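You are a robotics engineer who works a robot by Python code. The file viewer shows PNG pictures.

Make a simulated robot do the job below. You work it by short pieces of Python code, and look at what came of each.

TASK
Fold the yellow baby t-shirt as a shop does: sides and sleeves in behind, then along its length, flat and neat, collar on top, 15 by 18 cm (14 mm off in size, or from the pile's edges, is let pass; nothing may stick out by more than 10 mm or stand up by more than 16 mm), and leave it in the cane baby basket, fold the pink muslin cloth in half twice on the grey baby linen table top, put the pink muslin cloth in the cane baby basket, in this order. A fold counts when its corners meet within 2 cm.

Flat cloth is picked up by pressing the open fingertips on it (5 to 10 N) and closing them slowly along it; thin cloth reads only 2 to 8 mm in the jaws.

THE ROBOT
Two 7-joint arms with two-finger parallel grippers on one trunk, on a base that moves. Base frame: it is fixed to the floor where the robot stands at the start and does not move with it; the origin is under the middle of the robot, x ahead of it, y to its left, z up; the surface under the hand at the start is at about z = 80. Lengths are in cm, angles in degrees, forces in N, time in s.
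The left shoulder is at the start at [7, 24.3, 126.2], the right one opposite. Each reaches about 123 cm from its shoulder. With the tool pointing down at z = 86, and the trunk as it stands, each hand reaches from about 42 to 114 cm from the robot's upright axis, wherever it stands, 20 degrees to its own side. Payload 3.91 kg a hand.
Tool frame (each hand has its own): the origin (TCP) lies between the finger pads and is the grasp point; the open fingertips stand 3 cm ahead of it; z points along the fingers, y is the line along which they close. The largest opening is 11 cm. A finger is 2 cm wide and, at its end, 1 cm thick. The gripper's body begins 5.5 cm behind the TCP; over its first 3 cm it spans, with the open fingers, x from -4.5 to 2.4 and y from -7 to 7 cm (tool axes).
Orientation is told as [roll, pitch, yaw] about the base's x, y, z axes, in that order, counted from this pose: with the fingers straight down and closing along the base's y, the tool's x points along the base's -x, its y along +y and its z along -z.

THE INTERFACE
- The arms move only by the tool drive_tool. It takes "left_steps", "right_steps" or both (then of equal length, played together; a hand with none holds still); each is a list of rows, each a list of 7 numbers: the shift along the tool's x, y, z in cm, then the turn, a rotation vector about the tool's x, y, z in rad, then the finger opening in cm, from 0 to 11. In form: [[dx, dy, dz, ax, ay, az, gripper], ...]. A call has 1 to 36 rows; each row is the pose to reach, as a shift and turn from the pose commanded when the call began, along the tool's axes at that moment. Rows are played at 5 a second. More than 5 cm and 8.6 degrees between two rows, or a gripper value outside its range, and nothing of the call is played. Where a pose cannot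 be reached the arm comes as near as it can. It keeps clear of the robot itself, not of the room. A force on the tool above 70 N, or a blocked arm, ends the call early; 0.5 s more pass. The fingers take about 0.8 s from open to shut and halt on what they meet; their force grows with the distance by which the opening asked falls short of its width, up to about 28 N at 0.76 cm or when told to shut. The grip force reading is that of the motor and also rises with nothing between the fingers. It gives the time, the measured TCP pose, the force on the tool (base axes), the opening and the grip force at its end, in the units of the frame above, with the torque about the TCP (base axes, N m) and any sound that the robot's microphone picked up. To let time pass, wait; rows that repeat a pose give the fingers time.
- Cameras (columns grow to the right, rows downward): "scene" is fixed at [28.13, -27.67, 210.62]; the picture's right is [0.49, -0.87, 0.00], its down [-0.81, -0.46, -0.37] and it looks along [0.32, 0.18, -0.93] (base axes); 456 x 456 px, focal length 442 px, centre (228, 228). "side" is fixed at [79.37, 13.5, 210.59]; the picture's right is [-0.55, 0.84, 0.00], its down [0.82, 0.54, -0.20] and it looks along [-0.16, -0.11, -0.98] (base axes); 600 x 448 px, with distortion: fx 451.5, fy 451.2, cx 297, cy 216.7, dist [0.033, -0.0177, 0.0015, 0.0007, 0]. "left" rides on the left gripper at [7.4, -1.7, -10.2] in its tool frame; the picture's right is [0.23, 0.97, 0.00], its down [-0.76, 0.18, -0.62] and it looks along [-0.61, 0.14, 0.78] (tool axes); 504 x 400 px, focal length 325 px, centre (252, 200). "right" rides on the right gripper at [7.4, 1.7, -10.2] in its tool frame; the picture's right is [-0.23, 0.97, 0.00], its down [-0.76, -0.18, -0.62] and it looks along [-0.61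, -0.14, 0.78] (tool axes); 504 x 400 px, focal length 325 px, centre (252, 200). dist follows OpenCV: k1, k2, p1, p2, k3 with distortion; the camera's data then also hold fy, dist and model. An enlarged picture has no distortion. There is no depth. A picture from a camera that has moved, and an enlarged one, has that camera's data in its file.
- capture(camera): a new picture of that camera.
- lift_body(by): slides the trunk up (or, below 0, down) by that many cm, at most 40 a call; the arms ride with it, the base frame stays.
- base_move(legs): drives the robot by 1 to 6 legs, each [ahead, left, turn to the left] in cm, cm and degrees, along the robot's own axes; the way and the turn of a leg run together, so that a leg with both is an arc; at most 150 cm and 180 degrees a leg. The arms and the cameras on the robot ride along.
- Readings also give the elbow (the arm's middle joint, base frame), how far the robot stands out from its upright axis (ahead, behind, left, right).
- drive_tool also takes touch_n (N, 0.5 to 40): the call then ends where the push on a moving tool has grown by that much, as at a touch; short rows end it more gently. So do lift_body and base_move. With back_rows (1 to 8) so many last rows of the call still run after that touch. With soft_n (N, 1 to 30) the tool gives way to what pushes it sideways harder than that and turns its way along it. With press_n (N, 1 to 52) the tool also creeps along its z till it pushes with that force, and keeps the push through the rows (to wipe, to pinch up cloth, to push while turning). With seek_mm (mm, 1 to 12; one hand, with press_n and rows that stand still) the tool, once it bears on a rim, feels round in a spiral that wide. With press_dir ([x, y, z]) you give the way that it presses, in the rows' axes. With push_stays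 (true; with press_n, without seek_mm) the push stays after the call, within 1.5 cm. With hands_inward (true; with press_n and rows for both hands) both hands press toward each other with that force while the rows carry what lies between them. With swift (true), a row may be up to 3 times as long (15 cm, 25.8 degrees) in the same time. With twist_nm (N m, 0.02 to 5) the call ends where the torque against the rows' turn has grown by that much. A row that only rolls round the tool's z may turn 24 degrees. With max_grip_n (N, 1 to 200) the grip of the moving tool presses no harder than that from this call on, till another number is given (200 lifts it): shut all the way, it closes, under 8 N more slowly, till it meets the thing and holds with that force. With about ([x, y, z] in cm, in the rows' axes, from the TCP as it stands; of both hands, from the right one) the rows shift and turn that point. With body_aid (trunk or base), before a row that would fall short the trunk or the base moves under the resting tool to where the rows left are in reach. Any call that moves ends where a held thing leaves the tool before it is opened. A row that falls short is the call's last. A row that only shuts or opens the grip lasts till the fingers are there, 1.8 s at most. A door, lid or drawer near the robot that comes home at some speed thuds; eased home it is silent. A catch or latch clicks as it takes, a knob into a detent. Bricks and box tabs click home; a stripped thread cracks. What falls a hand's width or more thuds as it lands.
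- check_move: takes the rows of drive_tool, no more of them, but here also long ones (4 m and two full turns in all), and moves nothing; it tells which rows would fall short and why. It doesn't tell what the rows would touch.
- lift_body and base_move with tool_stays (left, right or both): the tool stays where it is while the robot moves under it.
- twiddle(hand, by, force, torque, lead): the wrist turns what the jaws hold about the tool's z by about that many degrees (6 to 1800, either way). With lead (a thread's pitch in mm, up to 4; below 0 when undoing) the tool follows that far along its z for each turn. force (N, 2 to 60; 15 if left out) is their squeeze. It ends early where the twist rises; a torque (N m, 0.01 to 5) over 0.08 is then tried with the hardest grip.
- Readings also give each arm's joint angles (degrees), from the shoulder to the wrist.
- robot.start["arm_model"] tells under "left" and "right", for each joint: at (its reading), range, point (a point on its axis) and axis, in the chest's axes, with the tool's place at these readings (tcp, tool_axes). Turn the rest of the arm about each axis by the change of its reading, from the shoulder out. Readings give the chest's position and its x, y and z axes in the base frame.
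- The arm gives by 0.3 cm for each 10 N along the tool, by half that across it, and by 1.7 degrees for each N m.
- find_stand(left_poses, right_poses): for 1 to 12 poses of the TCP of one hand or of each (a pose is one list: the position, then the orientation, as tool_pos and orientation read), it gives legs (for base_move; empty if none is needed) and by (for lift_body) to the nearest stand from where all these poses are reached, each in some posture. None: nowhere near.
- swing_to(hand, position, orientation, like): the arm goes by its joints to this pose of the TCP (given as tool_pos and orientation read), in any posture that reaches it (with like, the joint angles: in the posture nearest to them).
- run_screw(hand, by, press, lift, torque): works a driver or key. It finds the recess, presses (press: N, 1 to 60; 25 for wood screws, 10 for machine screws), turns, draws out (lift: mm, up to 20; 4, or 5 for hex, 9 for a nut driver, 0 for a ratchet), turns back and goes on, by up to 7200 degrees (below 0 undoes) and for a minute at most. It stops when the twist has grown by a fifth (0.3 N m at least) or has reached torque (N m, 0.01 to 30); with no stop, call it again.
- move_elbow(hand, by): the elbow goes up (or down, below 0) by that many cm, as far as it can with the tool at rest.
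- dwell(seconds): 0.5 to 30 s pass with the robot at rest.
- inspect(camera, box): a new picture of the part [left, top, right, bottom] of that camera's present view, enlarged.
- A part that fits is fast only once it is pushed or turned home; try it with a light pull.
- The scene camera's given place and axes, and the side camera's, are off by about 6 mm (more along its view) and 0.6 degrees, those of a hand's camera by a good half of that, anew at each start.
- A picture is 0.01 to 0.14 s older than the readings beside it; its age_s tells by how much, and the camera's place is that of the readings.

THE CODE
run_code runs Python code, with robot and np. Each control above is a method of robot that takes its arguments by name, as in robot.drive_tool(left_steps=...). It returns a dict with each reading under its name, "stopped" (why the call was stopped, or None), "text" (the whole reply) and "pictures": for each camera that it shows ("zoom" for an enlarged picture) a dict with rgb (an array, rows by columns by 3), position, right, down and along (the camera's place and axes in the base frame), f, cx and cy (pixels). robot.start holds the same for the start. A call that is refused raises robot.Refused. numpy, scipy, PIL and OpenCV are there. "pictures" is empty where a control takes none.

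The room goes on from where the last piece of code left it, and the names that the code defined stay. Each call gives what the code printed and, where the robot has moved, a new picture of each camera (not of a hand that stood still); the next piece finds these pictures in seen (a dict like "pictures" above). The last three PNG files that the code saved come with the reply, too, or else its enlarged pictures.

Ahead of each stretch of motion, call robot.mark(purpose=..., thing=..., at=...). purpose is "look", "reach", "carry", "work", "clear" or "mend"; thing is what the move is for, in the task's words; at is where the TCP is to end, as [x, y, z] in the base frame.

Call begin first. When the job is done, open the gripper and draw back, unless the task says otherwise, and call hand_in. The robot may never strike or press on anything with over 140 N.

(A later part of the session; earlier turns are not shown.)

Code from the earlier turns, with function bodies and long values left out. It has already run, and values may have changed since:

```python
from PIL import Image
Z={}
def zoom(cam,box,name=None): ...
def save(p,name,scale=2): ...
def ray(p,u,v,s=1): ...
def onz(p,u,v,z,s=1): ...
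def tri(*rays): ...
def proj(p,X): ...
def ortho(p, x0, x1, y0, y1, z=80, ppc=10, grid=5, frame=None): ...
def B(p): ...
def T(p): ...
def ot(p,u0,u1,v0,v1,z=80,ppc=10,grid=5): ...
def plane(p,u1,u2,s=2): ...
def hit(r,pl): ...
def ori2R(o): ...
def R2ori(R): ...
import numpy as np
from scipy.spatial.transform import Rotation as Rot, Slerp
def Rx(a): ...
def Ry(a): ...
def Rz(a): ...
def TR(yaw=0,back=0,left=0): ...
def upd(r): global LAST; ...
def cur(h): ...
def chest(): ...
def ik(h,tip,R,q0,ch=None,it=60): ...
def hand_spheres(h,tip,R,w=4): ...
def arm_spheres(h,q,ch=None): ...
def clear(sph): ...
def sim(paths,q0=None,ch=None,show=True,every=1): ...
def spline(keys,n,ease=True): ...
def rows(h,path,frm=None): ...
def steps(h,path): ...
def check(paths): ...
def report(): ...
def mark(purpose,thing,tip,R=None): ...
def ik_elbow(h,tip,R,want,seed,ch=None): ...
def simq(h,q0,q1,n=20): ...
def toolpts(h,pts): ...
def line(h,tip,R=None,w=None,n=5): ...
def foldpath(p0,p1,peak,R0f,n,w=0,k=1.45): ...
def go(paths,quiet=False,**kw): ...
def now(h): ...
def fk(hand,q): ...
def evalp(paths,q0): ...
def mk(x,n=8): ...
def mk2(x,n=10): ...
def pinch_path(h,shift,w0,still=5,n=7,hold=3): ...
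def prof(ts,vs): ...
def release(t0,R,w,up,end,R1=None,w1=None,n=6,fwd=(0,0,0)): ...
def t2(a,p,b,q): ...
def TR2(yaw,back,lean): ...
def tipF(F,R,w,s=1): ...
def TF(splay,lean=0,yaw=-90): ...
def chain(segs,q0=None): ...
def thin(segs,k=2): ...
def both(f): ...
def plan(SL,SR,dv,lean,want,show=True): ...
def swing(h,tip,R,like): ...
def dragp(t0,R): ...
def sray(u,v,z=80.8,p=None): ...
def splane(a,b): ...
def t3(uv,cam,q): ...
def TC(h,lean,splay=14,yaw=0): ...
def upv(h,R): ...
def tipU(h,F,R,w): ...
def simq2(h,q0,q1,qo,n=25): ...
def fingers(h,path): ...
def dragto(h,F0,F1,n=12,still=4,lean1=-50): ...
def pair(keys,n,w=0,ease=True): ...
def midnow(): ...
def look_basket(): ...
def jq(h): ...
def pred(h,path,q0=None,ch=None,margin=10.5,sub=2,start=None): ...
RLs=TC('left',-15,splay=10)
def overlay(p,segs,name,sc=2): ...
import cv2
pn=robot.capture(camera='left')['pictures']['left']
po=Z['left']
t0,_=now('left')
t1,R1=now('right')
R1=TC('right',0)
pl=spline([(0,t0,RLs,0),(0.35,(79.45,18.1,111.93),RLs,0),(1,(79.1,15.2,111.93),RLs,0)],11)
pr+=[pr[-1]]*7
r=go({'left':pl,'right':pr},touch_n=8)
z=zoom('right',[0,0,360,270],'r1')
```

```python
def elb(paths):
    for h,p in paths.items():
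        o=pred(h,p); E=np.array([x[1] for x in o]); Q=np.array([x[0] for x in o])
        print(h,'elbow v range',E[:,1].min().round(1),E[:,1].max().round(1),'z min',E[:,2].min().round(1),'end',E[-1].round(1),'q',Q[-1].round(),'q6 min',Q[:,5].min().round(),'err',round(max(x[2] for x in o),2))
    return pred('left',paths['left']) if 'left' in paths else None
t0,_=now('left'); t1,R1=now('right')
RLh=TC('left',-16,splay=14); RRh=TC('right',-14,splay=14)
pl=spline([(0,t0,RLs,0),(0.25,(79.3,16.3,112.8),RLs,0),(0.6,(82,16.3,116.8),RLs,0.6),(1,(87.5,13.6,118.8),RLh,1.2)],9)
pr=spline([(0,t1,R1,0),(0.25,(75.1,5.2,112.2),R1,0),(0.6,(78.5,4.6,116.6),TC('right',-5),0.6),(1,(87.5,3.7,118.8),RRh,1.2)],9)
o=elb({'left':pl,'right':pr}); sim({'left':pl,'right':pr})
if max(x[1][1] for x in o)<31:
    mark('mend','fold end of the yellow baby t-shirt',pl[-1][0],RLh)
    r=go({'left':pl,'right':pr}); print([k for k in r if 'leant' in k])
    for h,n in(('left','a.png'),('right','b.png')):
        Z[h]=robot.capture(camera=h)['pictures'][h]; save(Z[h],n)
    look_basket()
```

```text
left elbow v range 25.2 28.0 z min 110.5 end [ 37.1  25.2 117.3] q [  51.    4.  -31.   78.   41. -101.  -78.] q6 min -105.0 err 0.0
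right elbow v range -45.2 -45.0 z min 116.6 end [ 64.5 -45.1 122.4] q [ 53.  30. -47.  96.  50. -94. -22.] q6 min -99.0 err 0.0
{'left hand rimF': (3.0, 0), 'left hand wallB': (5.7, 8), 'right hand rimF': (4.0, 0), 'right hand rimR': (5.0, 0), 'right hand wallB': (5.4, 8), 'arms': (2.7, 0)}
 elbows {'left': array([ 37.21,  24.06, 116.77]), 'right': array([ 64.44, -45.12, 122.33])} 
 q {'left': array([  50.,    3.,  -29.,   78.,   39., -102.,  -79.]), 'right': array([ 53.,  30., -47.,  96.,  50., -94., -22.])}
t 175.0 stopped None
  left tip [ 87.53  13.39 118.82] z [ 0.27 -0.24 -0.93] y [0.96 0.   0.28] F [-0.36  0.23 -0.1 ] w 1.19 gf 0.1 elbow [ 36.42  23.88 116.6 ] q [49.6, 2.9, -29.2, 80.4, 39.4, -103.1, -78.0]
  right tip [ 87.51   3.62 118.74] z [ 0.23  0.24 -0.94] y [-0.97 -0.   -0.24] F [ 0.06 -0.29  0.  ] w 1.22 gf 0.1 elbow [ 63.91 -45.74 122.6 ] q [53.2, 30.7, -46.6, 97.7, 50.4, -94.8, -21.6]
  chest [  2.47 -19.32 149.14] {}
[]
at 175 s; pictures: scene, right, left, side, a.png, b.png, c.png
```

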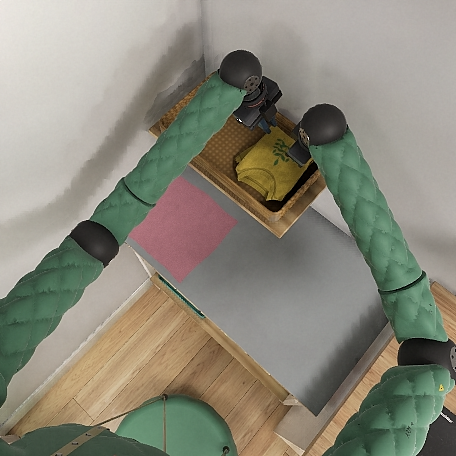

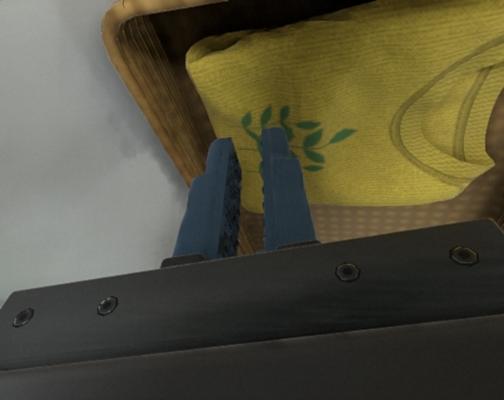

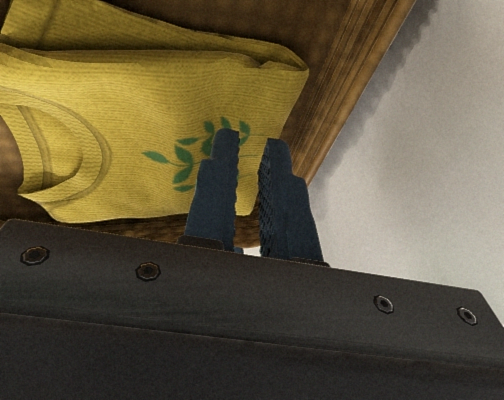

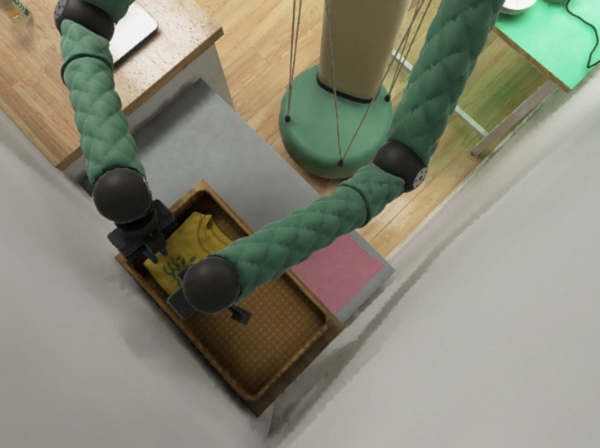

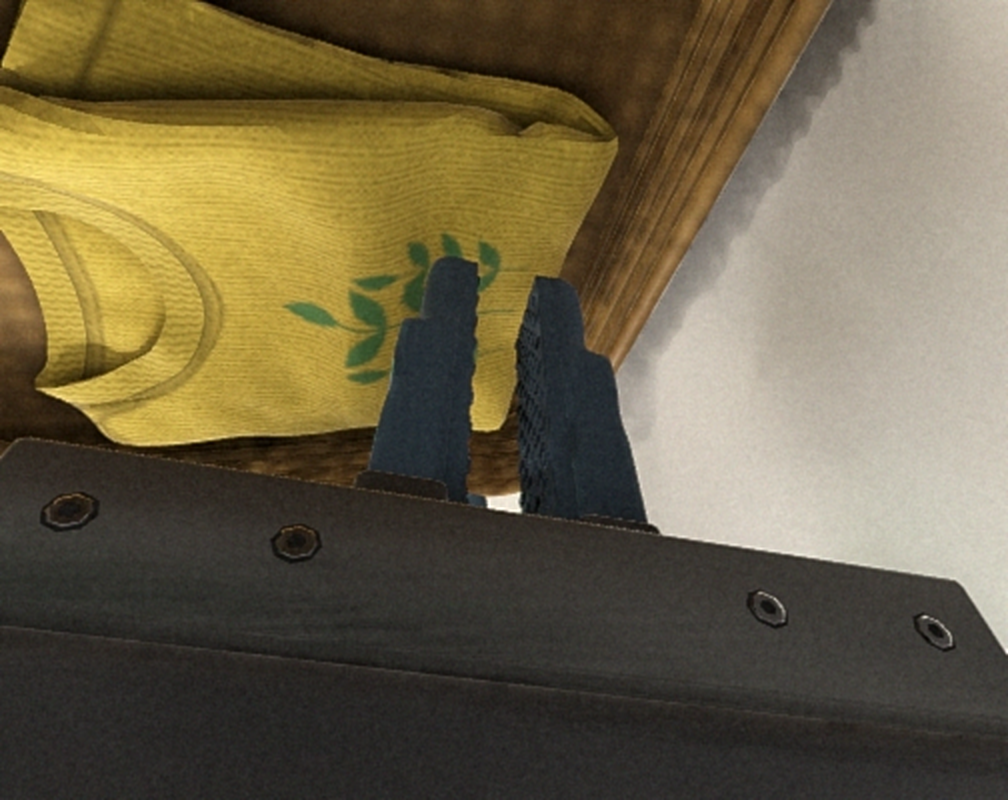

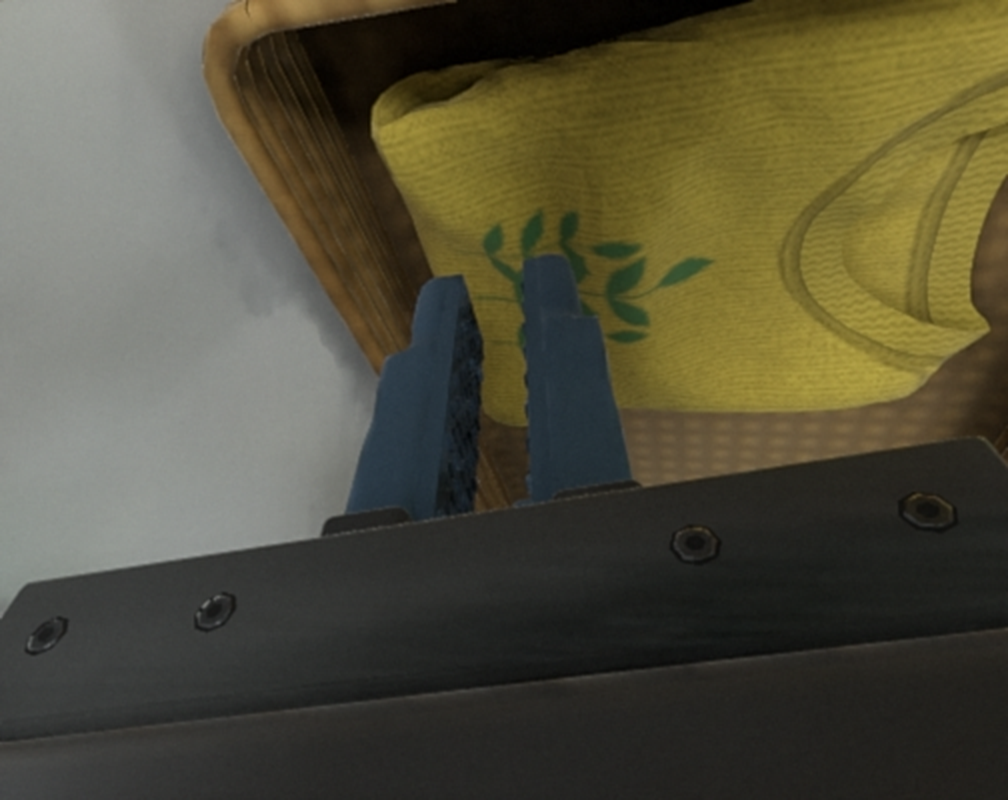

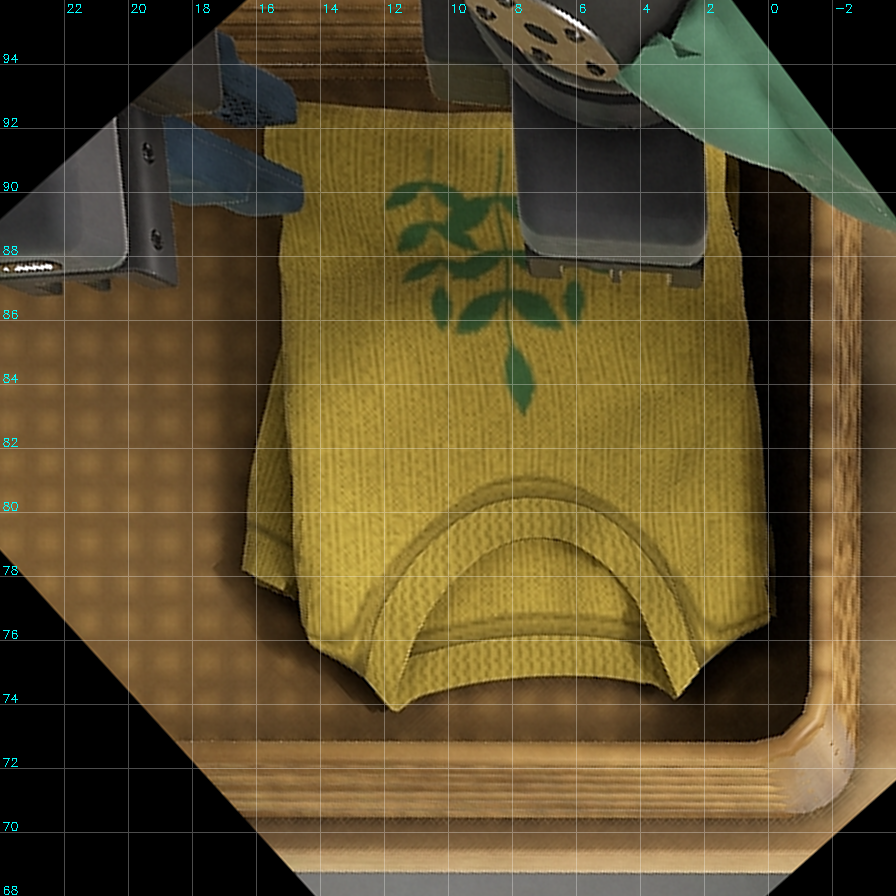

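```python
print(list(Z.keys()))
from scipy.ndimage import map_coordinates, gaussian_filter, uniform_filter
def tiles(cam,boxes): return [zoom(cam,b) for b in boxes]
def samp(ps,Pw):
    """sample the best tile for base points Pw (...,3)"""
    out=np.zeros(Pw.shape[:-1]+(3,)); ok=np.zeros(Pw.shape[:-1],bool)
    for p in ps:
        d=Pw-np.array(p['position']); zc=d@np.array(p['along']); x=p['cx']+p['f']*(d@np.array(p['right']))/zc-0.5; y=p['cy']+p['f']*(d@np.array(p['down']))/zc-0.5
        H,W_=p['rgb'].shape[:2]; m=(x>2)&(x<W_-3)&(y>2)&(y<H-3)&~ok
        s=cv2.remap(p['rgb'],x.astype(np.float32),y.astype(np.float32),cv2.INTER_LINEAR)
        out[m]=s[m]; ok|=m
    return out,ok
def hmap(A,Bt,u0,u1,v0,v1,zs,ppc=20,win=0.9):
    uu,vv=np.meshgrid(np.arange(u1,u0,-1/ppc),np.arange(v1,v0,-1/ppc),indexing='ij'); sc=[]
    for z in zs:
        Pw=np.stack([uu,vv,np.full_like(uu,z)],-1)@np.array([B(np.eye(3)[i]) for i in range(3)])
        g=[]
        for ps in(A,Bt):
            im,ok=samp(ps,Pw); yel=ok&(im[...,1]>im[...,2]*1.45)&(im[...,1]>0.72*im[...,0])|(ok&(im[...,1]>im[...,0]*1.3)&(im[...,1]>im[...,2]*1.1))
            L=np.log(im[...,0]+8); wgt=yel.astype(float)
            L=gaussian_filter(L*wgt,0.8)/np.maximum(gaussian_filter(wgt,0.8),1e-3)-gaussian_filter(L*wgt,8)/np.maximum(gaussian_filter(wgt,8),1e-3)
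            g.append((L*wgt,wgt))
        (a,wa),(b,wb)=g; s=win*ppc*0.6; w=wa*wb
        sc.append(gaussian_filter(a*b*w,s)/np.sqrt(gaussian_filter(a*a*w,s)*gaussian_filter(b*b*w,s)+1e-12)*np.clip(gaussian_filter(w,s)*1.5,0,1))
    sc=np.array(sc); return uu,vv,np.array(zs)[sc.argmax(0)],sc.max(0)
TL=tiles('left',[[0,0,189,150],[150,0,339,150],[0,110,189,260],[150,110,339,260]])
TRr=tiles('right',[[165,0,354,150],[315,0,504,150],[165,110,354,260],[315,110,504,260]])
uu,vv,hz,cf=hmap(TL,TRr,73,94,-1,17,np.arange(111.6,115.3,0.04))
for i in range(30,uu.shape[0]-10,30):
    print(f'{uu[i,0]:5.1f}',' '.join(f'{hz[i,j]-111.4:4.1f}' if cf[i,j]>0.4 else '   .' for j in range(30,uu.shape[1]-10,25)))
print('   v ',' '.join(f'{vv[0,j]:4.1f}' for j in range(30,uu.shape[1]-10,25)))
```

```text
['sh_sc', 'sh_sd', 'pk_sc', 'bk_sc', 'bk_sd', 'pk_sd', 'cab_sc', 'cab_sd', 't', 't2', 't3', 'r1', 's1', 'l1', 'd1', 'bs', 'bc', 'brk', 's2', 'left', 'right', 'e1', 'e2']
 92.5    .    .    .    .    .    .    .    .    .    .    .    .    .
 91.0    .  3.2  3.1    .    .    .    .    .    .    .    .    .    .
 89.5    .    .    .    .    .  0.8  2.7  3.1  3.2    .    .    .    .
 88.0    .    .    .    .    .    .    .    .    .    .    .    .    .
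 86.5    .    .    .    .    .    .    .    .    .    .    .    .    .
 85.0  1.7    .    .    .  3.0  3.0  3.2  3.2  3.4  3.4    .  2.2  2.2
 83.5  1.6    .    .    .    .    .    .    .    .    .    .    .  2.2
 82.0  2.4    .    .    .    .    .    .    .    .    .    .    .  2.3
 80.5  2.4  2.7    .    .  1.8  1.9  2.1  1.6  1.9  2.0    .  2.4  2.3
 79.0    .  2.5  2.8  1.9  1.8  1.8    .    .    .  2.0  2.1  2.5  2.5
 77.5    .    .    .    .    .  1.4  1.6  0.5    .  0.8  0.8    .    .
 76.0    .    .    .    .    .  1.0  1.3  0.3  0.3    .    .    .    .
 74.5    .    .    .    .    .    .    .    .    .    .    .    .    .
   v  15.5 14.2 13.0 11.7 10.5  9.2  8.0  6.7  5.5  4.2  3.0  1.7  0.5
at 175 s; pictures: 265_zoom.png, 266_zoom.png, 267_zoom.png
```

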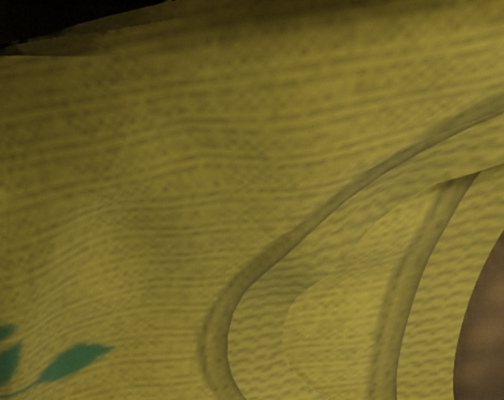

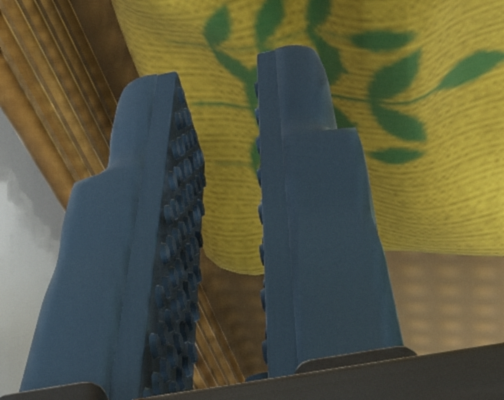

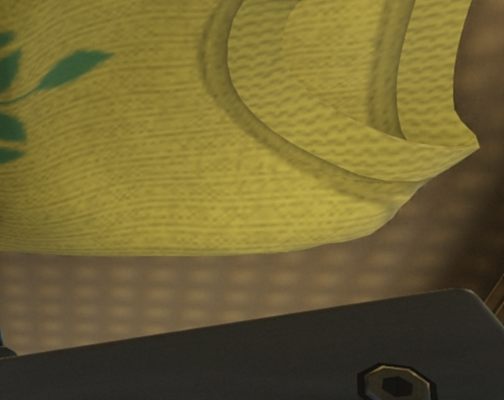

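```python
for n,a,b in[('leaf tip',(284,305),(712,261)),('collar front',(222,310),(780,255)),('small leaf L',(375,284),(628,337)),('small leaf R',(367,377),(618,249)),('collar inner',(165,312),(845,255))]:
    X,e=t2('left',a,'right',b); print(n,X.round(2),np.round(e,2))
A=ot(Z['left'],72,96,-3,19,ppc=20,z=113.2,grid=2); Bq=ot(Z['right'],72,96,-3,19,ppc=20,z=113.2,grid=2)
Image.fromarray(np.hstack([A,Bq])).resize((1320,720),Image.LANCZOS).save('a.png')
```

```text
leaf tip [ 82.69   7.59 113.26] [0.12 0.12]
collar front [ 80.8    7.43 113.31] [0.1 0.1]
small leaf L [ 85.32   9.7  114.45] [0.09 0.09]
small leaf R [ 85.29   5.58 114.79] [0.09 0.09]
collar inner [ 79.12   7.44 113.4 ] [0.05 0.05]
at 175 s; pictures: a.png
```

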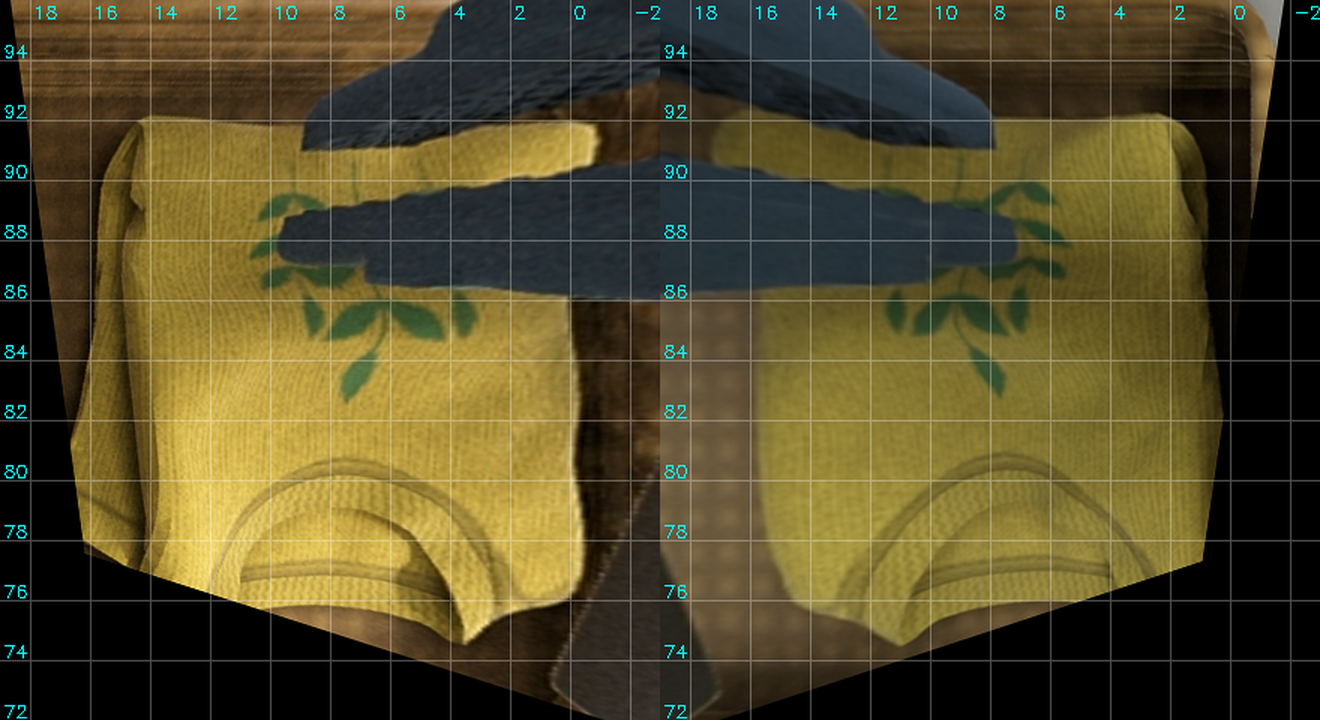

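```python
def hmap2(A,Bt,u0,u1,v0,v1,zs,ppc=16,win=0.55,du=0.0,P1=0.01,P2=0.8):
    uu,vv=np.meshgrid(np.arange(u1,u0,-1/ppc),np.arange(v1,v0,-1/ppc),indexing='ij'); sc=[]; M=np.array([B(np.eye(3)[i]) for i in range(3)])
    for z in zs:
        g=[]
        for ps,d in((A,du/2),(Bt,-du/2)):
            im,ok=samp(ps,np.stack([uu+d,vv,np.full_like(uu,z)],-1)@M)
            yel=(ok&(im[...,1]>im[...,2]*1.55)&(im[...,1]>0.76*im[...,0]))|(ok&(im[...,1]>im[...,0]*1.15)&(im[...,1]>im[...,2]*1.15))
            L=np.log(im[...,0]+8); wgt=cv2.erode(yel.astype(np.uint8),np.ones((3,3))).astype(float)
            L=gaussian_filter(L*wgt,0.7)/np.maximum(gaussian_filter(wgt,0.7),1e-3)-gaussian_filter(L*wgt,4)/np.maximum(gaussian_filter(wgt,4),1e-3)
            g.append((np.tanh(L/0.04)*wgt,wgt))
        (a,wa),(b,wb)=g; s=win*ppc*0.6; w=wa*wb
        sc.append(gaussian_filter(a*b*w,s)/np.sqrt(gaussian_filter(a*a*w,s)*gaussian_filter(b*b*w,s)+1e-9)*np.clip(gaussian_filter(w,s)*1.5,0,1))
    sc=np.array(sc)[:,::4,::4]; uu=uu[::4,::4]; vv=vv[::4,::4]; cost=1-sc; n=len(zs); dz=np.abs(np.subtract.outer(zs,zs)); pen=np.minimum(P2*3,(dz/0.15)**2*0.12)
    tot=np.zeros_like(cost)
    for ax in(1,2):
        for rev in(0,1):
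            c_=np.moveaxis(cost,ax,1); c_=c_[:,::-1] if rev else c_; Lr=np.zeros_like(c_); Lr[:,0]=c_[:,0]
            for i in range(1,c_.shape[1]):
                m=(Lr[:,i-1][None]+pen[:,:,None]).min(1); Lr[:,i]=c_[:,i]+m-m.min(0)
            tot+=np.moveaxis(Lr[:,::-1] if rev else Lr,1,ax)
    k=tot.argmin(0); return uu,vv,np.array(zs)[k],np.take_along_axis(sc,k[None],0)[0]
def showh(uu,vv,hz,cf,z0=111.4,su=4,sv=5,th=0.2):
    for i in range(2,uu.shape[0],su): print(f'{uu[i,0]:5.1f}',' '.join(f'{hz[i,j]-z0:4.1f}' if cf[i,j]>th else '   .' for j in range(2,uu.shape[1],sv)))
    print('   v ',' '.join(f'{vv[0,j]:4.1f}' for j in range(2,uu.shape[1],sv)))
res={}
for du in(-0.2,0.0):
    res[du]=hmap2(TL,TRr,73.5,92.5,0,16,np.arange(111.8,115.5,0.05),du=du); print(du,res[du][3].mean())
showh(*res[max(res,key=lambda k:res[k][3].mean())])
```

```text
-0.2 0.2777891761624559
0.0 0.23102291872489344
 92.0    .    .    .    .    .    .  0.7    .    .    .    .    .    .
 91.0    .  1.7  1.7  1.4    .    .  0.4  0.5  0.9  0.9  0.7    .    .
 90.0    .  3.3  3.2  3.0  2.8  2.7  2.7  2.6  2.7  3.3  3.4  2.5    .
 89.0    .    .    .    .  2.8  2.7  2.7  3.7  3.9    .    .    .    .
 88.0    .    .    .    .    .    .    .    .    .    .    .    .    .
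 87.0    .    .    .    .  0.9  0.6  0.4  0.6    .    .    .    .    .
 86.0    .    .    .    .  2.9  2.9  3.0  3.2  3.3    .  1.2  0.9    .
 85.0    .    .  3.1    .  3.0  3.0  3.1  3.3  3.4  3.4  1.6  2.9  2.1
 84.0  1.5  2.5    .  2.9  3.0  2.9  3.1  3.3  3.3  3.1  2.8  2.7  2.1
 83.0  1.4  2.6    .  2.6    .    .  2.0  2.1  2.7  2.4  1.6  1.2    .
 82.0    .  2.5    .    .  2.0  1.9  1.8  1.9  2.1  2.3  2.4  2.5    .
 81.0    .  2.5  2.5  2.1  1.9  1.8  1.8  1.9  2.1  2.2  2.4  2.5    .
 80.0    .  2.5  1.0  2.0  1.6  1.6  1.6  1.8  2.0  2.2  2.4  2.6    .
 79.0  0.9  2.7  2.8  1.9  1.6  1.5  1.3  1.4  2.1  2.1  2.2  2.5  2.3
 78.0  1.5  2.6  1.3  1.9  1.6  0.9  0.9  1.1  1.4  0.8  2.1  2.2  2.4
 77.0    .  0.4  0.5  1.8  1.0  0.5  0.5  1.0  1.1  0.7  1.9  1.0    .
 76.0    .    .    .    .    .  0.5  0.5  0.9  0.9    .    .    .    .
 75.0    .    .    .    .    .    .    .    .    .    .    .    .    .
 74.0    .    .    .    .    .    .    .    .    .    .    .    .    .
   v  15.5 14.2 13.0 11.8 10.5  9.2  8.0  6.8  5.5  4.2  3.0  1.8  0.5
at 175 s; pictures: none, as the robot has not moved
```

```python
Image.fromarray(ot(Z['sh_sc'],45,95,-45,12,ppc=16,z=80.2,grid=5)).save('a.png')
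z=zoom('scene',[225,120,315,210]); Z['s1']=z; a=ot(z,71,95,-3,19,ppc=40,z=113.2,grid=1); Image.fromarray(a).save('c.png')
```

```text
at 175 s; pictures: a.png, c.png
```

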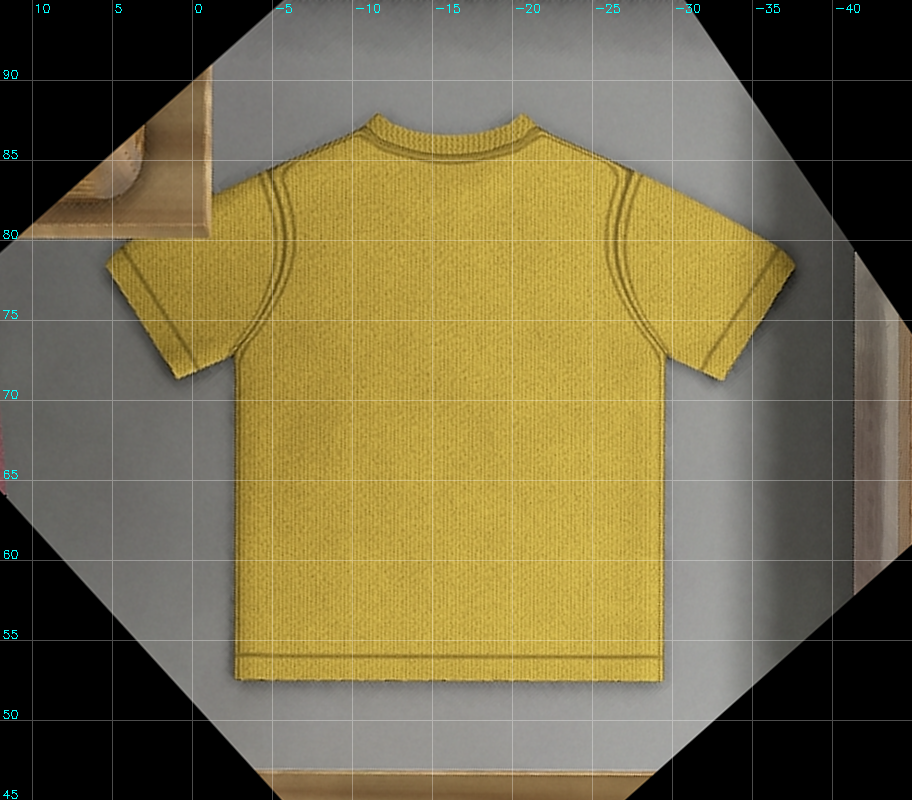

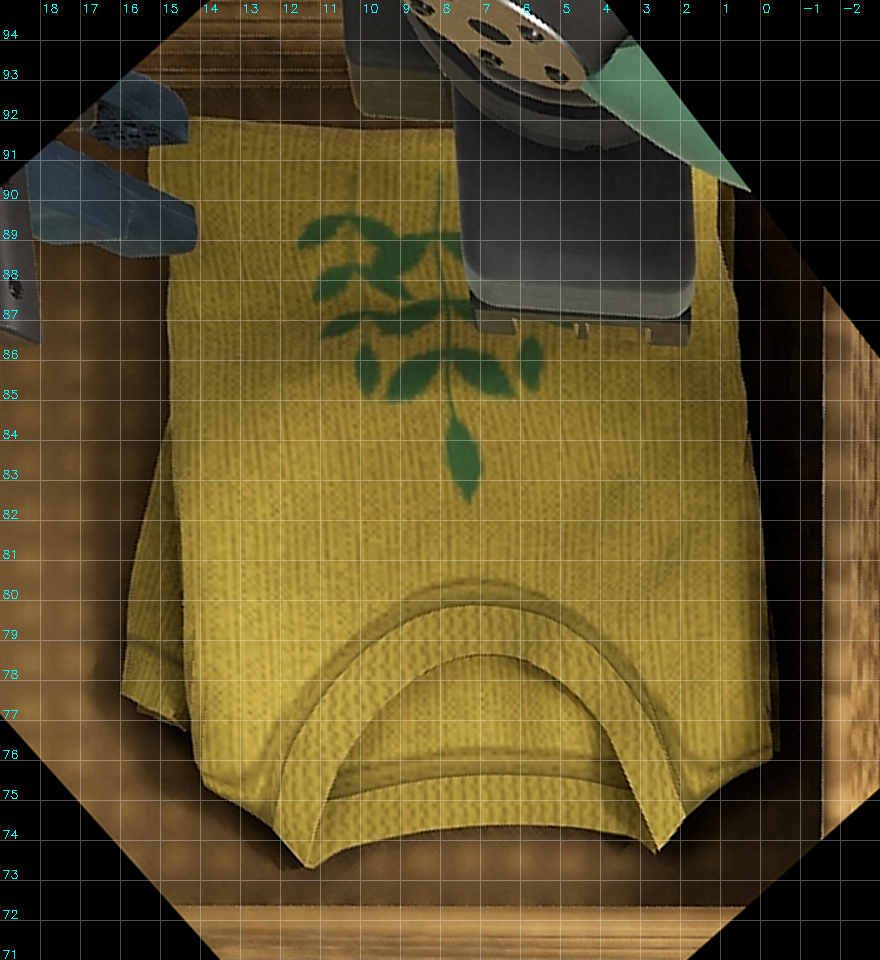

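```python
print(TR(0,0,55).round(2))
RS55=TR(0,0,55)
def side_tip(u,v0,h,w,R=None):
    """tip centre so that the lower finger's outer tip edge is at (u,v0,floor+h)"""
    R=RS55 if R is None else R; y=R[:,1] if R[2,1]<0 else -R[:,1]
    return np.array([u,v0,111.43+h])-y*(w/2+1)
t0,Ra=now('left'); t1,Rb=now('right')
RLp=TC('left',-9,splay=16); RRp=TC('right',-6,splay=16)
pl=spline([(0,t0,Ra,1.2),(0.45,(87.6,12.6,116.0),RLp,3.2),(1,(87.6,12.2,112.9),RLp,3.2)],6)
pr=spline([(0,t1,Rb,1.2),(0.45,(87.6,4.0,116.0),RRp,3.2),(1,(87.6,4.2,112.8),RRp,3.2)],6)
o=elb({'left':pl,'right':pr}); sim({'left':pl,'right':pr})
# then to the side pose
Rm=Slerp([0,1],Rot.from_matrix([RLp,RS55]))
for yawx in(0,15,25):
    Rt_=Rz(yawx)@RS55; Rm=Slerp([0,1],Rot.from_matrix([RLp,Rt_]))
    p2=spline([(0,pl[-1][0],RLp,3.2),(0.2,(87,13,117.5),RLp,3.2),(0.65,(82,18,120),Rm(0.6).as_matrix(),4),(1,side_tip(79.3,16.5,2.5,4,Rt_),Rt_,4)],18)
    p2+=[(side_tip(79.3,v,0.6,4,Rt_),Rt_,4) for v in(15.6,13)]
    o2=pred('left',p2,o[-1][0]); print(yawx)
    for q,e,er in o2[3::4]+o2[-1:]: print('  ',q.round(),e.round(1),round(er,2))
```

```text
[[-1.    0.    0.  ]
 [ 0.    0.57 -0.82]
 [ 0.   -0.82 -0.57]]
left elbow v range 23.1 23.8 z min 116.5 end [ 37.6  23.1 116.5] q [  50.    2.  -31.   72.   42. -102.  -79.] q6 min -105.0 err 0.0
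right elbow v range -44.9 -44.4 z min 119.8 end [ 63.2 -44.5 119.8] q [ 50.  29. -46.  91.  55. -92. -25.] q6 min -95.0 err 0.0
{'left hand wallB': (4.4, 2), 'right hand rimB': (5.7, 5), 'right hand rimR': (4.7, 5), 'right hand wallB': (3.9, 2), 'arms': (2.7, 4)}
 elbows {'left': array([ 37.62,  22.38, 116.16]), 'right': array([ 63.21, -44.52, 119.84])} 
 q {'left': array([  49.,    1.,  -30.,   72.,   41., -103.,  -79.]), 'right': array([ 50.,  29., -46.,  91.,  55., -92., -25.])}
0
   [  52.    4.  -33.   74.   46. -105.  -76.] [ 38.2  25.1 118.4] 0.0
   [  58.   11.  -41.   71.   67. -105.  -52.] [ 37.6  32.  123.3] 0.0
   [  57.   15.  -40.   68.   86. -104.  -13.] [ 35.1  35.1 122.9] 0.0
   [  51.   15.  -35.   72.   91. -100.   10.] [ 32.1  34.1 118.1] 0.0
   [ 47.  14. -35.  74.  90. -95.  18.] [ 30.8  31.9 115. ] 0.0
   [ 47.  14. -35.  74.  90. -95.  18.] [ 30.8  31.9 115. ] 0.0
15
   [  52.    4.  -33.   74.   46. -105.  -76.] [ 38.2  25.1 118.4] 0.0
   [  56.   10.  -37.   73.   64. -105.  -49.] [ 37.1  31.1 121.6] 0.0
   [  51.   12.  -29.   74.   77. -104.   -6.] [ 33.6  32.1 118. ] 0.0
   [ 43.  11. -23.  79.  78. -98.  20.] [ 30.   29.5 112.5] 0.0
   [ 39.   9. -23.  82.  75. -93.  28.] [ 28.3  26.4 109.4] 0.0
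   [ 39.   9. -23.  82.  75. -93.  28.] [ 28.3  26.4 109.4] 0.0
25
   [  52.    4.  -33.   74.   46. -105.  -76.] [ 38.2  25.1 118.4] 0.0
   [  55.    9.  -35.   74.   62. -105.  -48.] [ 36.7  30.4 120.4] 0.0
   [  47.   10.  -22.   78.   71. -103.   -2.] [ 32.7  29.6 115.1] 0.0
   [ 39.   7. -16.  84.  69. -97.  25.] [ 29.   25.6 109.5] 0.0
   [ 34.   4. -16.  87.  65. -93.  34.] [ 27.2  21.8 106.5] 0.0
   [ 34.   4. -16.  87.  65. -93.  34.] [ 27.2  21.8 106.5] 0.0
at 175 s; pictures: none, as the robot has not moved
```

```python
mark('work','yellow baby t-shirt',pl[-1][0],RLp)
r=go({'left':pl,'right':pr},touch_n=4); print([k for k in r if 'leant' in k])
for h,n in(('left','a.png'),('right','b.png')):
    Z[h]=robot.capture(camera=h)['pictures'][h]; save(Z[h],n)
```

```text
t 178.3 stopped stopped in row 6 (right hand): the force on the tool changed by as much as was asked; the commanded pose now lies on the row's line, as far along as the tool got
  left tip [ 87.64  12.   113.13] z [ 0.15 -0.27 -0.95] y [0.99 0.   0.16] F [-0.04  0.2   1.3 ] w 3.17 gf 0.1 elbow [ 36.74  22.41 116.2 ] q [49.1, 1.4, -30.4, 73.9, 40.6, -103.7, -78.3]
  right tip [ 87.57   4.07 113.01] z [ 0.1   0.28 -0.96] y [-0.99 -0.01 -0.1 ] F [-0.3   0.45  2.5 ] w 3.17 gf 0.1 elbow [ 62.55 -45.12 120.2 ] q [50.2, 29.3, -45.3, 92.2, 55.3, -92.4, -24.3]
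  chest [  2.45 -19.33 149.14] {}
[]
at 178 s; pictures: scene, right, left, side, a.png, b.png
```

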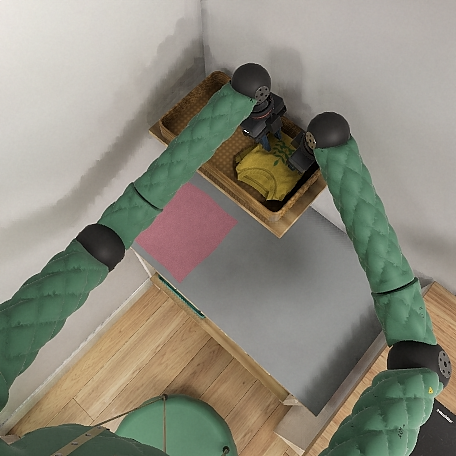

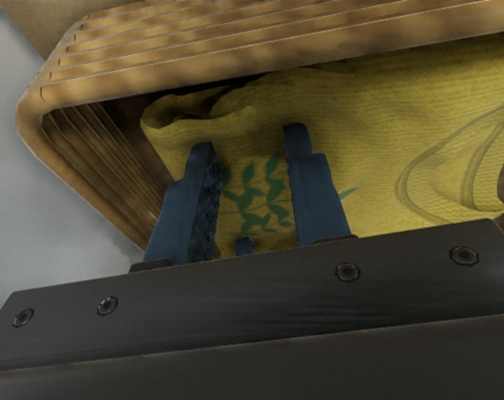

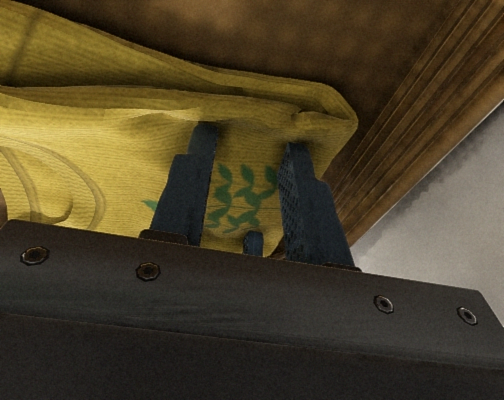

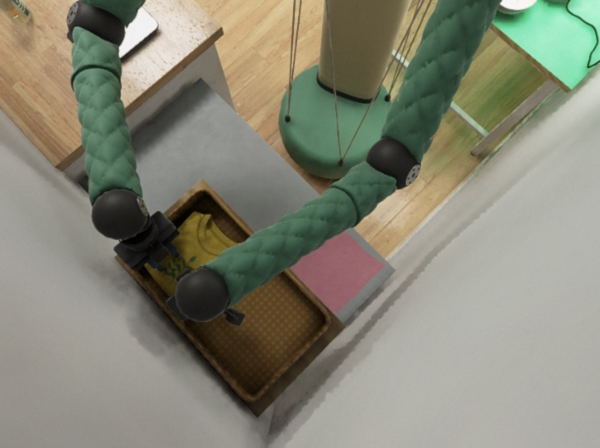

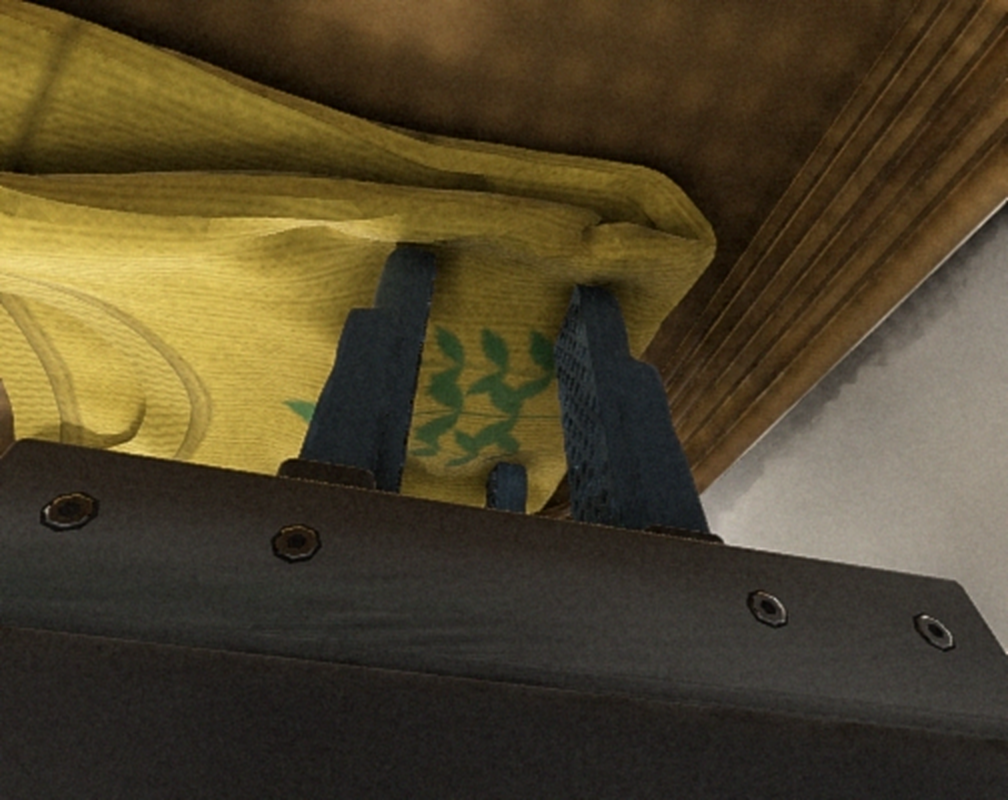

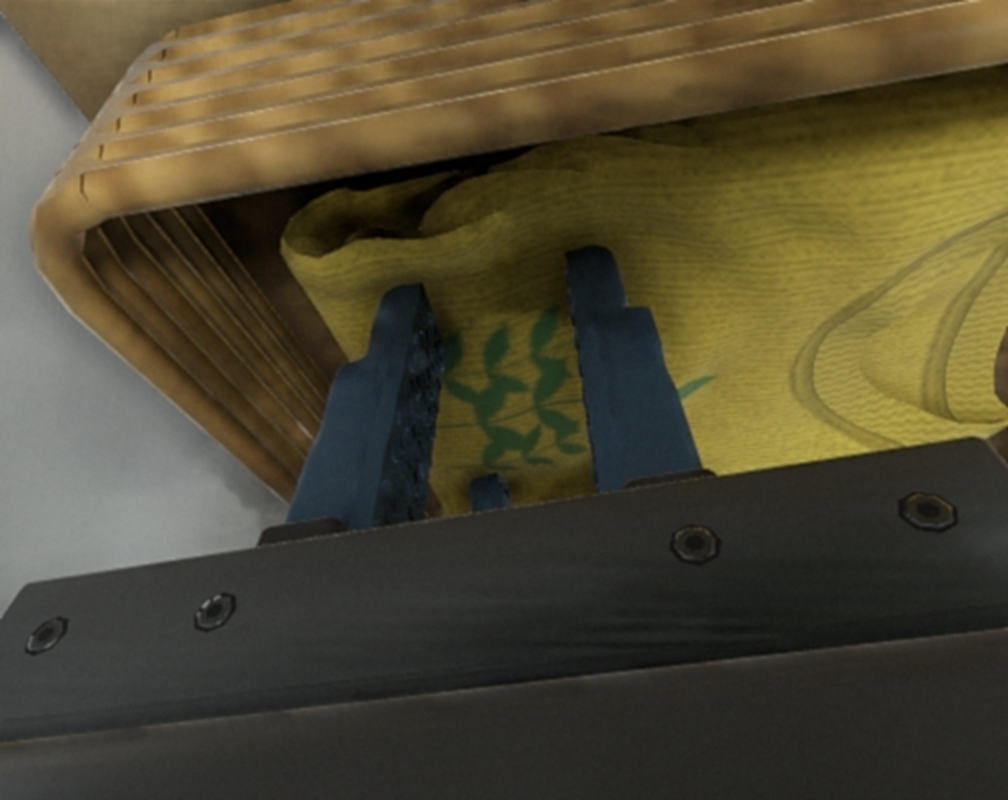

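```python
t0,Ra=now('left'); t1,Rb=now('right')
RSF=Rz(8)@RS55
Rmid=Slerp([0,1],Rot.from_matrix([TC('left',-22,splay=16),Rz(32)@RS55]))(0.55).as_matrix()
endL=side_tip(79.3,18.0,1.8,4,RSF)
pl=spline([(0,t0,Ra,3.2),(0.22,(87.0,12.6,116.6),TC('left',-14,splay=16),3.2),(0.6,(83,16.5,118.6),Rmid,3.8),(1,endL,RSF,4)],20)
RPn=TC('right',0,splay=18)
pr=spline([(0,t1,Rb,3.2),(0.25,(87.2,4.0,116.6),Rb,3.0),(0.65,(80.5,5.5,117.8),TC('right',-2,splay=17),0.8),(1,(77.0,7.6,115.2),RPn,0)],20)
o=elb({'left':pl,'right':pr}); sim({'left':pl,'right':pr})
print([round(x[1][1],1) for x in o]); print(endL)
check({'left':pl,'right':pr})
```

```text
left elbow v range 22.6 25.6 z min 110.9 end [ 30.8  25.6 111. ] q [  41.    6.  -16.   76.   74. -105.   20.] q6 min -105.0 err 0.0
right elbow v range -44.6 -43.1 z min 117.5 end [ 61.8 -43.1 117.5] q [ 48.  27. -45. 101.  58. -97. -14.] q6 min -98.0 err 0.0
{'left arm rimF': (4.3, 19), 'left arm wallL': (5.2, 19), 'left hand shelf': (5.4, 19), 'left hand rimF': (4.2, 19), 'left hand rimL': (5.9, 19), 'left hand wallL': (3.6, 19), 'left hand wallB': (4.7, 0), 'right hand rimR': (5.3, 0), 'right hand wallB': (3.9, 0), 'arms': (2.6, 0)}
 elbows {'left': array([ 33.65,  17.14, 109.98]), 'right': array([ 61.74, -43.1 , 117.5 ])} 
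 q {'left': array([  40.,   -4.,   -1.,   76.,   59., -115.,   15.]), 'right': array([ 48.,  27., -45., 101.,  58., -97., -14.])}
[np.float64(22.6), np.float64(22.8), np.float64(23.0), np.float64(23.2), np.float64(23.4), np.float64(23.5), np.float64(23.0), np.float64(23.3), np.float64(23.5), np.float64(23.2), np.float64(22.9), np.float64(23.3), np.float64(23.7), np.float64(24.0), np.float64(24.2), np.float64(24.5), np.float64(24.7), np.float64(25.0), np.float64(25.3), np.float64(25.6)]
[ 79.54  16.3  115.69]
{'left': (np.float64(1.4), np.float64(15.5)), 'right': (np.float64(1.4), np.float64(0.9))} every row is in reach
at 178 s; pictures: scene, side
```

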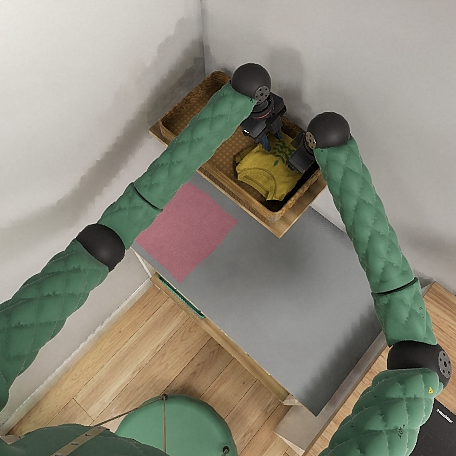

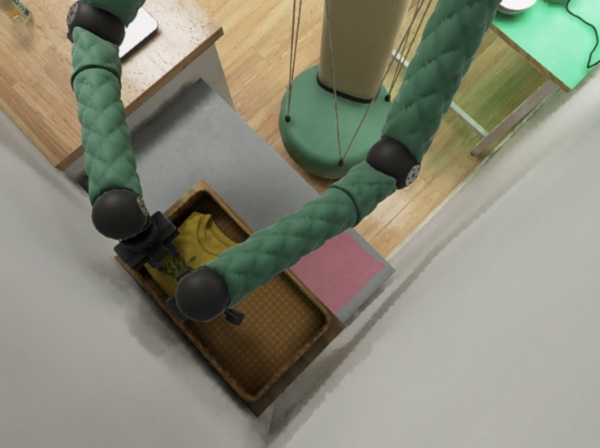

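```python
def resample(paths,dmax=3.5,amax=7.6,ramp=0.25,nmin=4):
    """paths: dense lists of equal length, starting after now(h); even out the rows"""
    P_={h:[(now(h)[0],now(h)[1],p[0][2])]+list(p) for h,p in paths.items()}
    m=len(next(iter(P_.values()))); ds=np.zeros(m-1)
    for p in P_.values():
        for i in range(m-1):
            a=np.degrees(Rot.from_matrix(p[i+1][1]@p[i][1].T).magnitude()); d=np.linalg.norm((p[i+1][0]-3*p[i+1][1][:,2])-(p[i][0]-3*p[i][1][:,2]))
            ds[i]=max(ds[i],np.hypot(a/amax,d/dmax) )
    s=np.r_[0,np.cumsum(ds+1e-6)]; n=max(nmin,int(np.ceil(s[-1]))+2)
    wt=np.ones(n); wt[0]=0.4; wt[1]=0.8; wt[-1]=0.35; wt[-2]=0.75; tt=np.cumsum(wt)/wt.sum()*s[-1]; tt[-1]=s[-1]
    out={}
    for h,p in P_.items():
        sl=Slerp(s,Rot.from_matrix([x[1] for x in p])); X=np.array([x[0] for x in p]); w=[x[2] for x in p]
        out[h]=[(np.array([np.interp(t,s,X[:,k]) for k in range(3)]),sl(min(t,s[-1])).as_matrix(),float(np.interp(t,s,w))) for t in tt]
    return out
pl=spline([(0,t0,Ra,3.2),(0.22,(87.0,12.6,116.6),TC('left',-14,splay=16),3.2),(0.6,(83,16.5,118.6),Rmid,3.8),(1,endL,RSF,4)],80,False)
pr=spline([(0,t1,Rb,3.2),(0.25,(87.2,4.0,116.6),Rb,3.0),(0.65,(80.5,5.5,117.8),TC('right',-2,splay=17),0.8),(1,(77.0,7.6,115.2),RPn,0)],80,False)
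PP=resample({'left':pl,'right':pr},dmax=2.0,amax=8.0); print(len(PP['left']))
o=elb(PP); sim(PP); check(PP)
for (t,R,w),x in zip(PP['left'],o): print(t.round(1),R[:,2].round(2),round(x[1][1],1),round(x[0][5]))
```

```text
20
left elbow v range 22.6 25.7 z min 110.9 end [ 30.8  25.7 111. ] q [  41.    6.  -16.   76.   74. -105.   20.] q6 min -105.0 err 0.0
right elbow v range -44.6 -43.1 z min 117.5 end [ 61.8 -43.1 117.5] q [ 48.  27. -45. 101.  58. -97. -14.] q6 min -98.0 err 0.0
{'left arm rimF': (4.3, 19), 'left arm wallL': (5.2, 19), 'left hand shelf': (5.4, 19), 'left hand rimF': (4.2, 19), 'left hand rimL': (5.9, 19), 'left hand wallL': (3.6, 19), 'left hand wallB': (4.7, 0), 'right hand rimR': (5.4, 0), 'right hand wallB': (3.9, 0), 'arms': (2.6, 0)}
 elbows {'left': array([ 33.65,  17.14, 109.98]), 'right': array([ 61.75, -43.11, 117.51])} 
 q {'left': array([  40.,   -4.,   -1.,   76.,   59., -115.,   15.]), 'right': array([ 48.,  27., -45., 101.,  58., -97., -14.])}
{'left': (np.float64(1.8), np.float64(7.3)), 'right': (np.float64(1.6), np.float64(0.6))} every row is in reach
[ 87.6  12.  113.8] [ 0.18 -0.27 -0.95] 22.6 -102
[ 87.4  12.2 115.2] [ 0.22 -0.27 -0.94] 23.0 -102
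[ 86.9  12.7 116.8] [ 0.23 -0.28 -0.93] 23.5 -103
[ 86.4  13.3 117.3] [ 0.23 -0.31 -0.92] 23.1 -104
[ 86.   13.8 117.6] [ 0.22 -0.35 -0.91] 23.1 -105
[ 85.6  14.3 117.8] [ 0.22 -0.38 -0.9 ] 23.4 -105
[ 85.3  14.7 118. ] [ 0.23 -0.42 -0.88] 23.6 -105
[ 84.9  15.1 118.1] [ 0.23 -0.45 -0.86] 23.6 -105
[ 84.5  15.5 118.3] [ 0.24 -0.48 -0.84] 23.5 -105
[ 84.2  15.9 118.4] [ 0.25 -0.51 -0.82] 23.3 -105
[ 83.8  16.2 118.5] [ 0.26 -0.54 -0.8 ] 23.0 -105
[ 83.3  16.4 118.6] [ 0.26 -0.56 -0.78] 22.9 -105
[ 82.8  16.5 118.6] [ 0.25 -0.59 -0.76] 23.2 -105
[ 82.2  16.5 118.5] [ 0.24 -0.63 -0.74] 23.7 -105
[ 81.7  16.5 118.2] [ 0.22 -0.66 -0.72] 24.0 -105
[ 81.1  16.5 117.8] [ 0.21 -0.69 -0.69] 24.2 -105
[ 80.6  16.4 117.3] [ 0.19 -0.73 -0.66] 24.5 -105
[ 80.1  16.4 116.6] [ 0.16 -0.77 -0.62] 24.9 -105
[ 79.7  16.3 116. ] [ 0.13 -0.8  -0.59] 25.4 -105
[ 79.5  16.3 115.7] [ 0.11 -0.81 -0.57] 25.7 -105
at 178 s; pictures: scene, side
```

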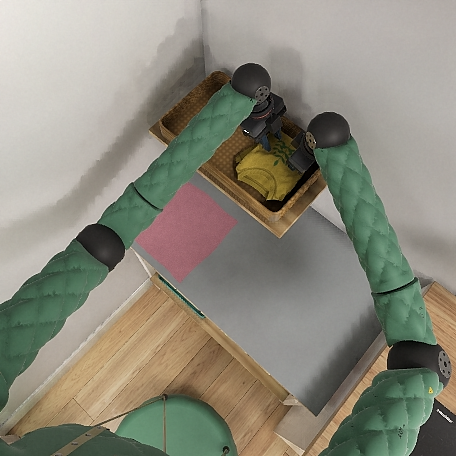

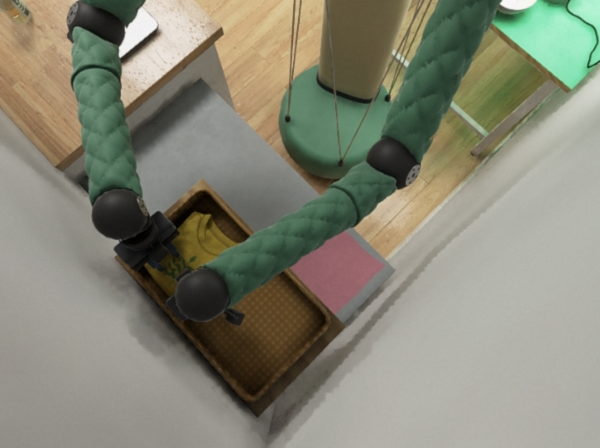

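```python
mark('mend','hem corner of the yellow baby t-shirt',endL,RSF)
r=go(PP); print([k for k in r if 'leant' in k])
for h in('left','right'): Z[h]=robot.capture(camera=h)['pictures'][h]; print(T(Z[h]['position']))
z=zoom('left',[130,40,450,294],'l1'); save(z,'a.png')
z=zoom('right',[0,0,360,285],'r1'); save(z,'b.png')
look_basket()
```

```text
t 183.7 stopped None
  left tip [ 79.51  16.37 115.58] z [ 0.11 -0.81 -0.57] y [-0.08  0.57 -0.82] F [ 1.06 -0.18 -3.4 ] w 3.96 gf 0.1 elbow [ 29.1   28.31 111.9 ] q [42.1, 9.9, -20.7, 77.4, 79.3, -100.9, 21.0]
  right tip [ 77.07   7.65 115.11] z [ 0.01  0.31 -0.95] y [-1.    0.01 -0.  ] F [0.15 0.24 0.  ] w 0.0 gf 7.7 elbow [ 61.07 -43.5  117.8 ] q [47.4, 26.9, -44.7, 101.7, 58.0, -97.3, -13.4]
  chest [  2.33 -19.19 149.16] {}
[]
[ 70.77  25.09 124.52]
[ 75.24  -3.5  125.35]
at 184 s; pictures: scene, right, left, side, a.png, b.png, c.png
```

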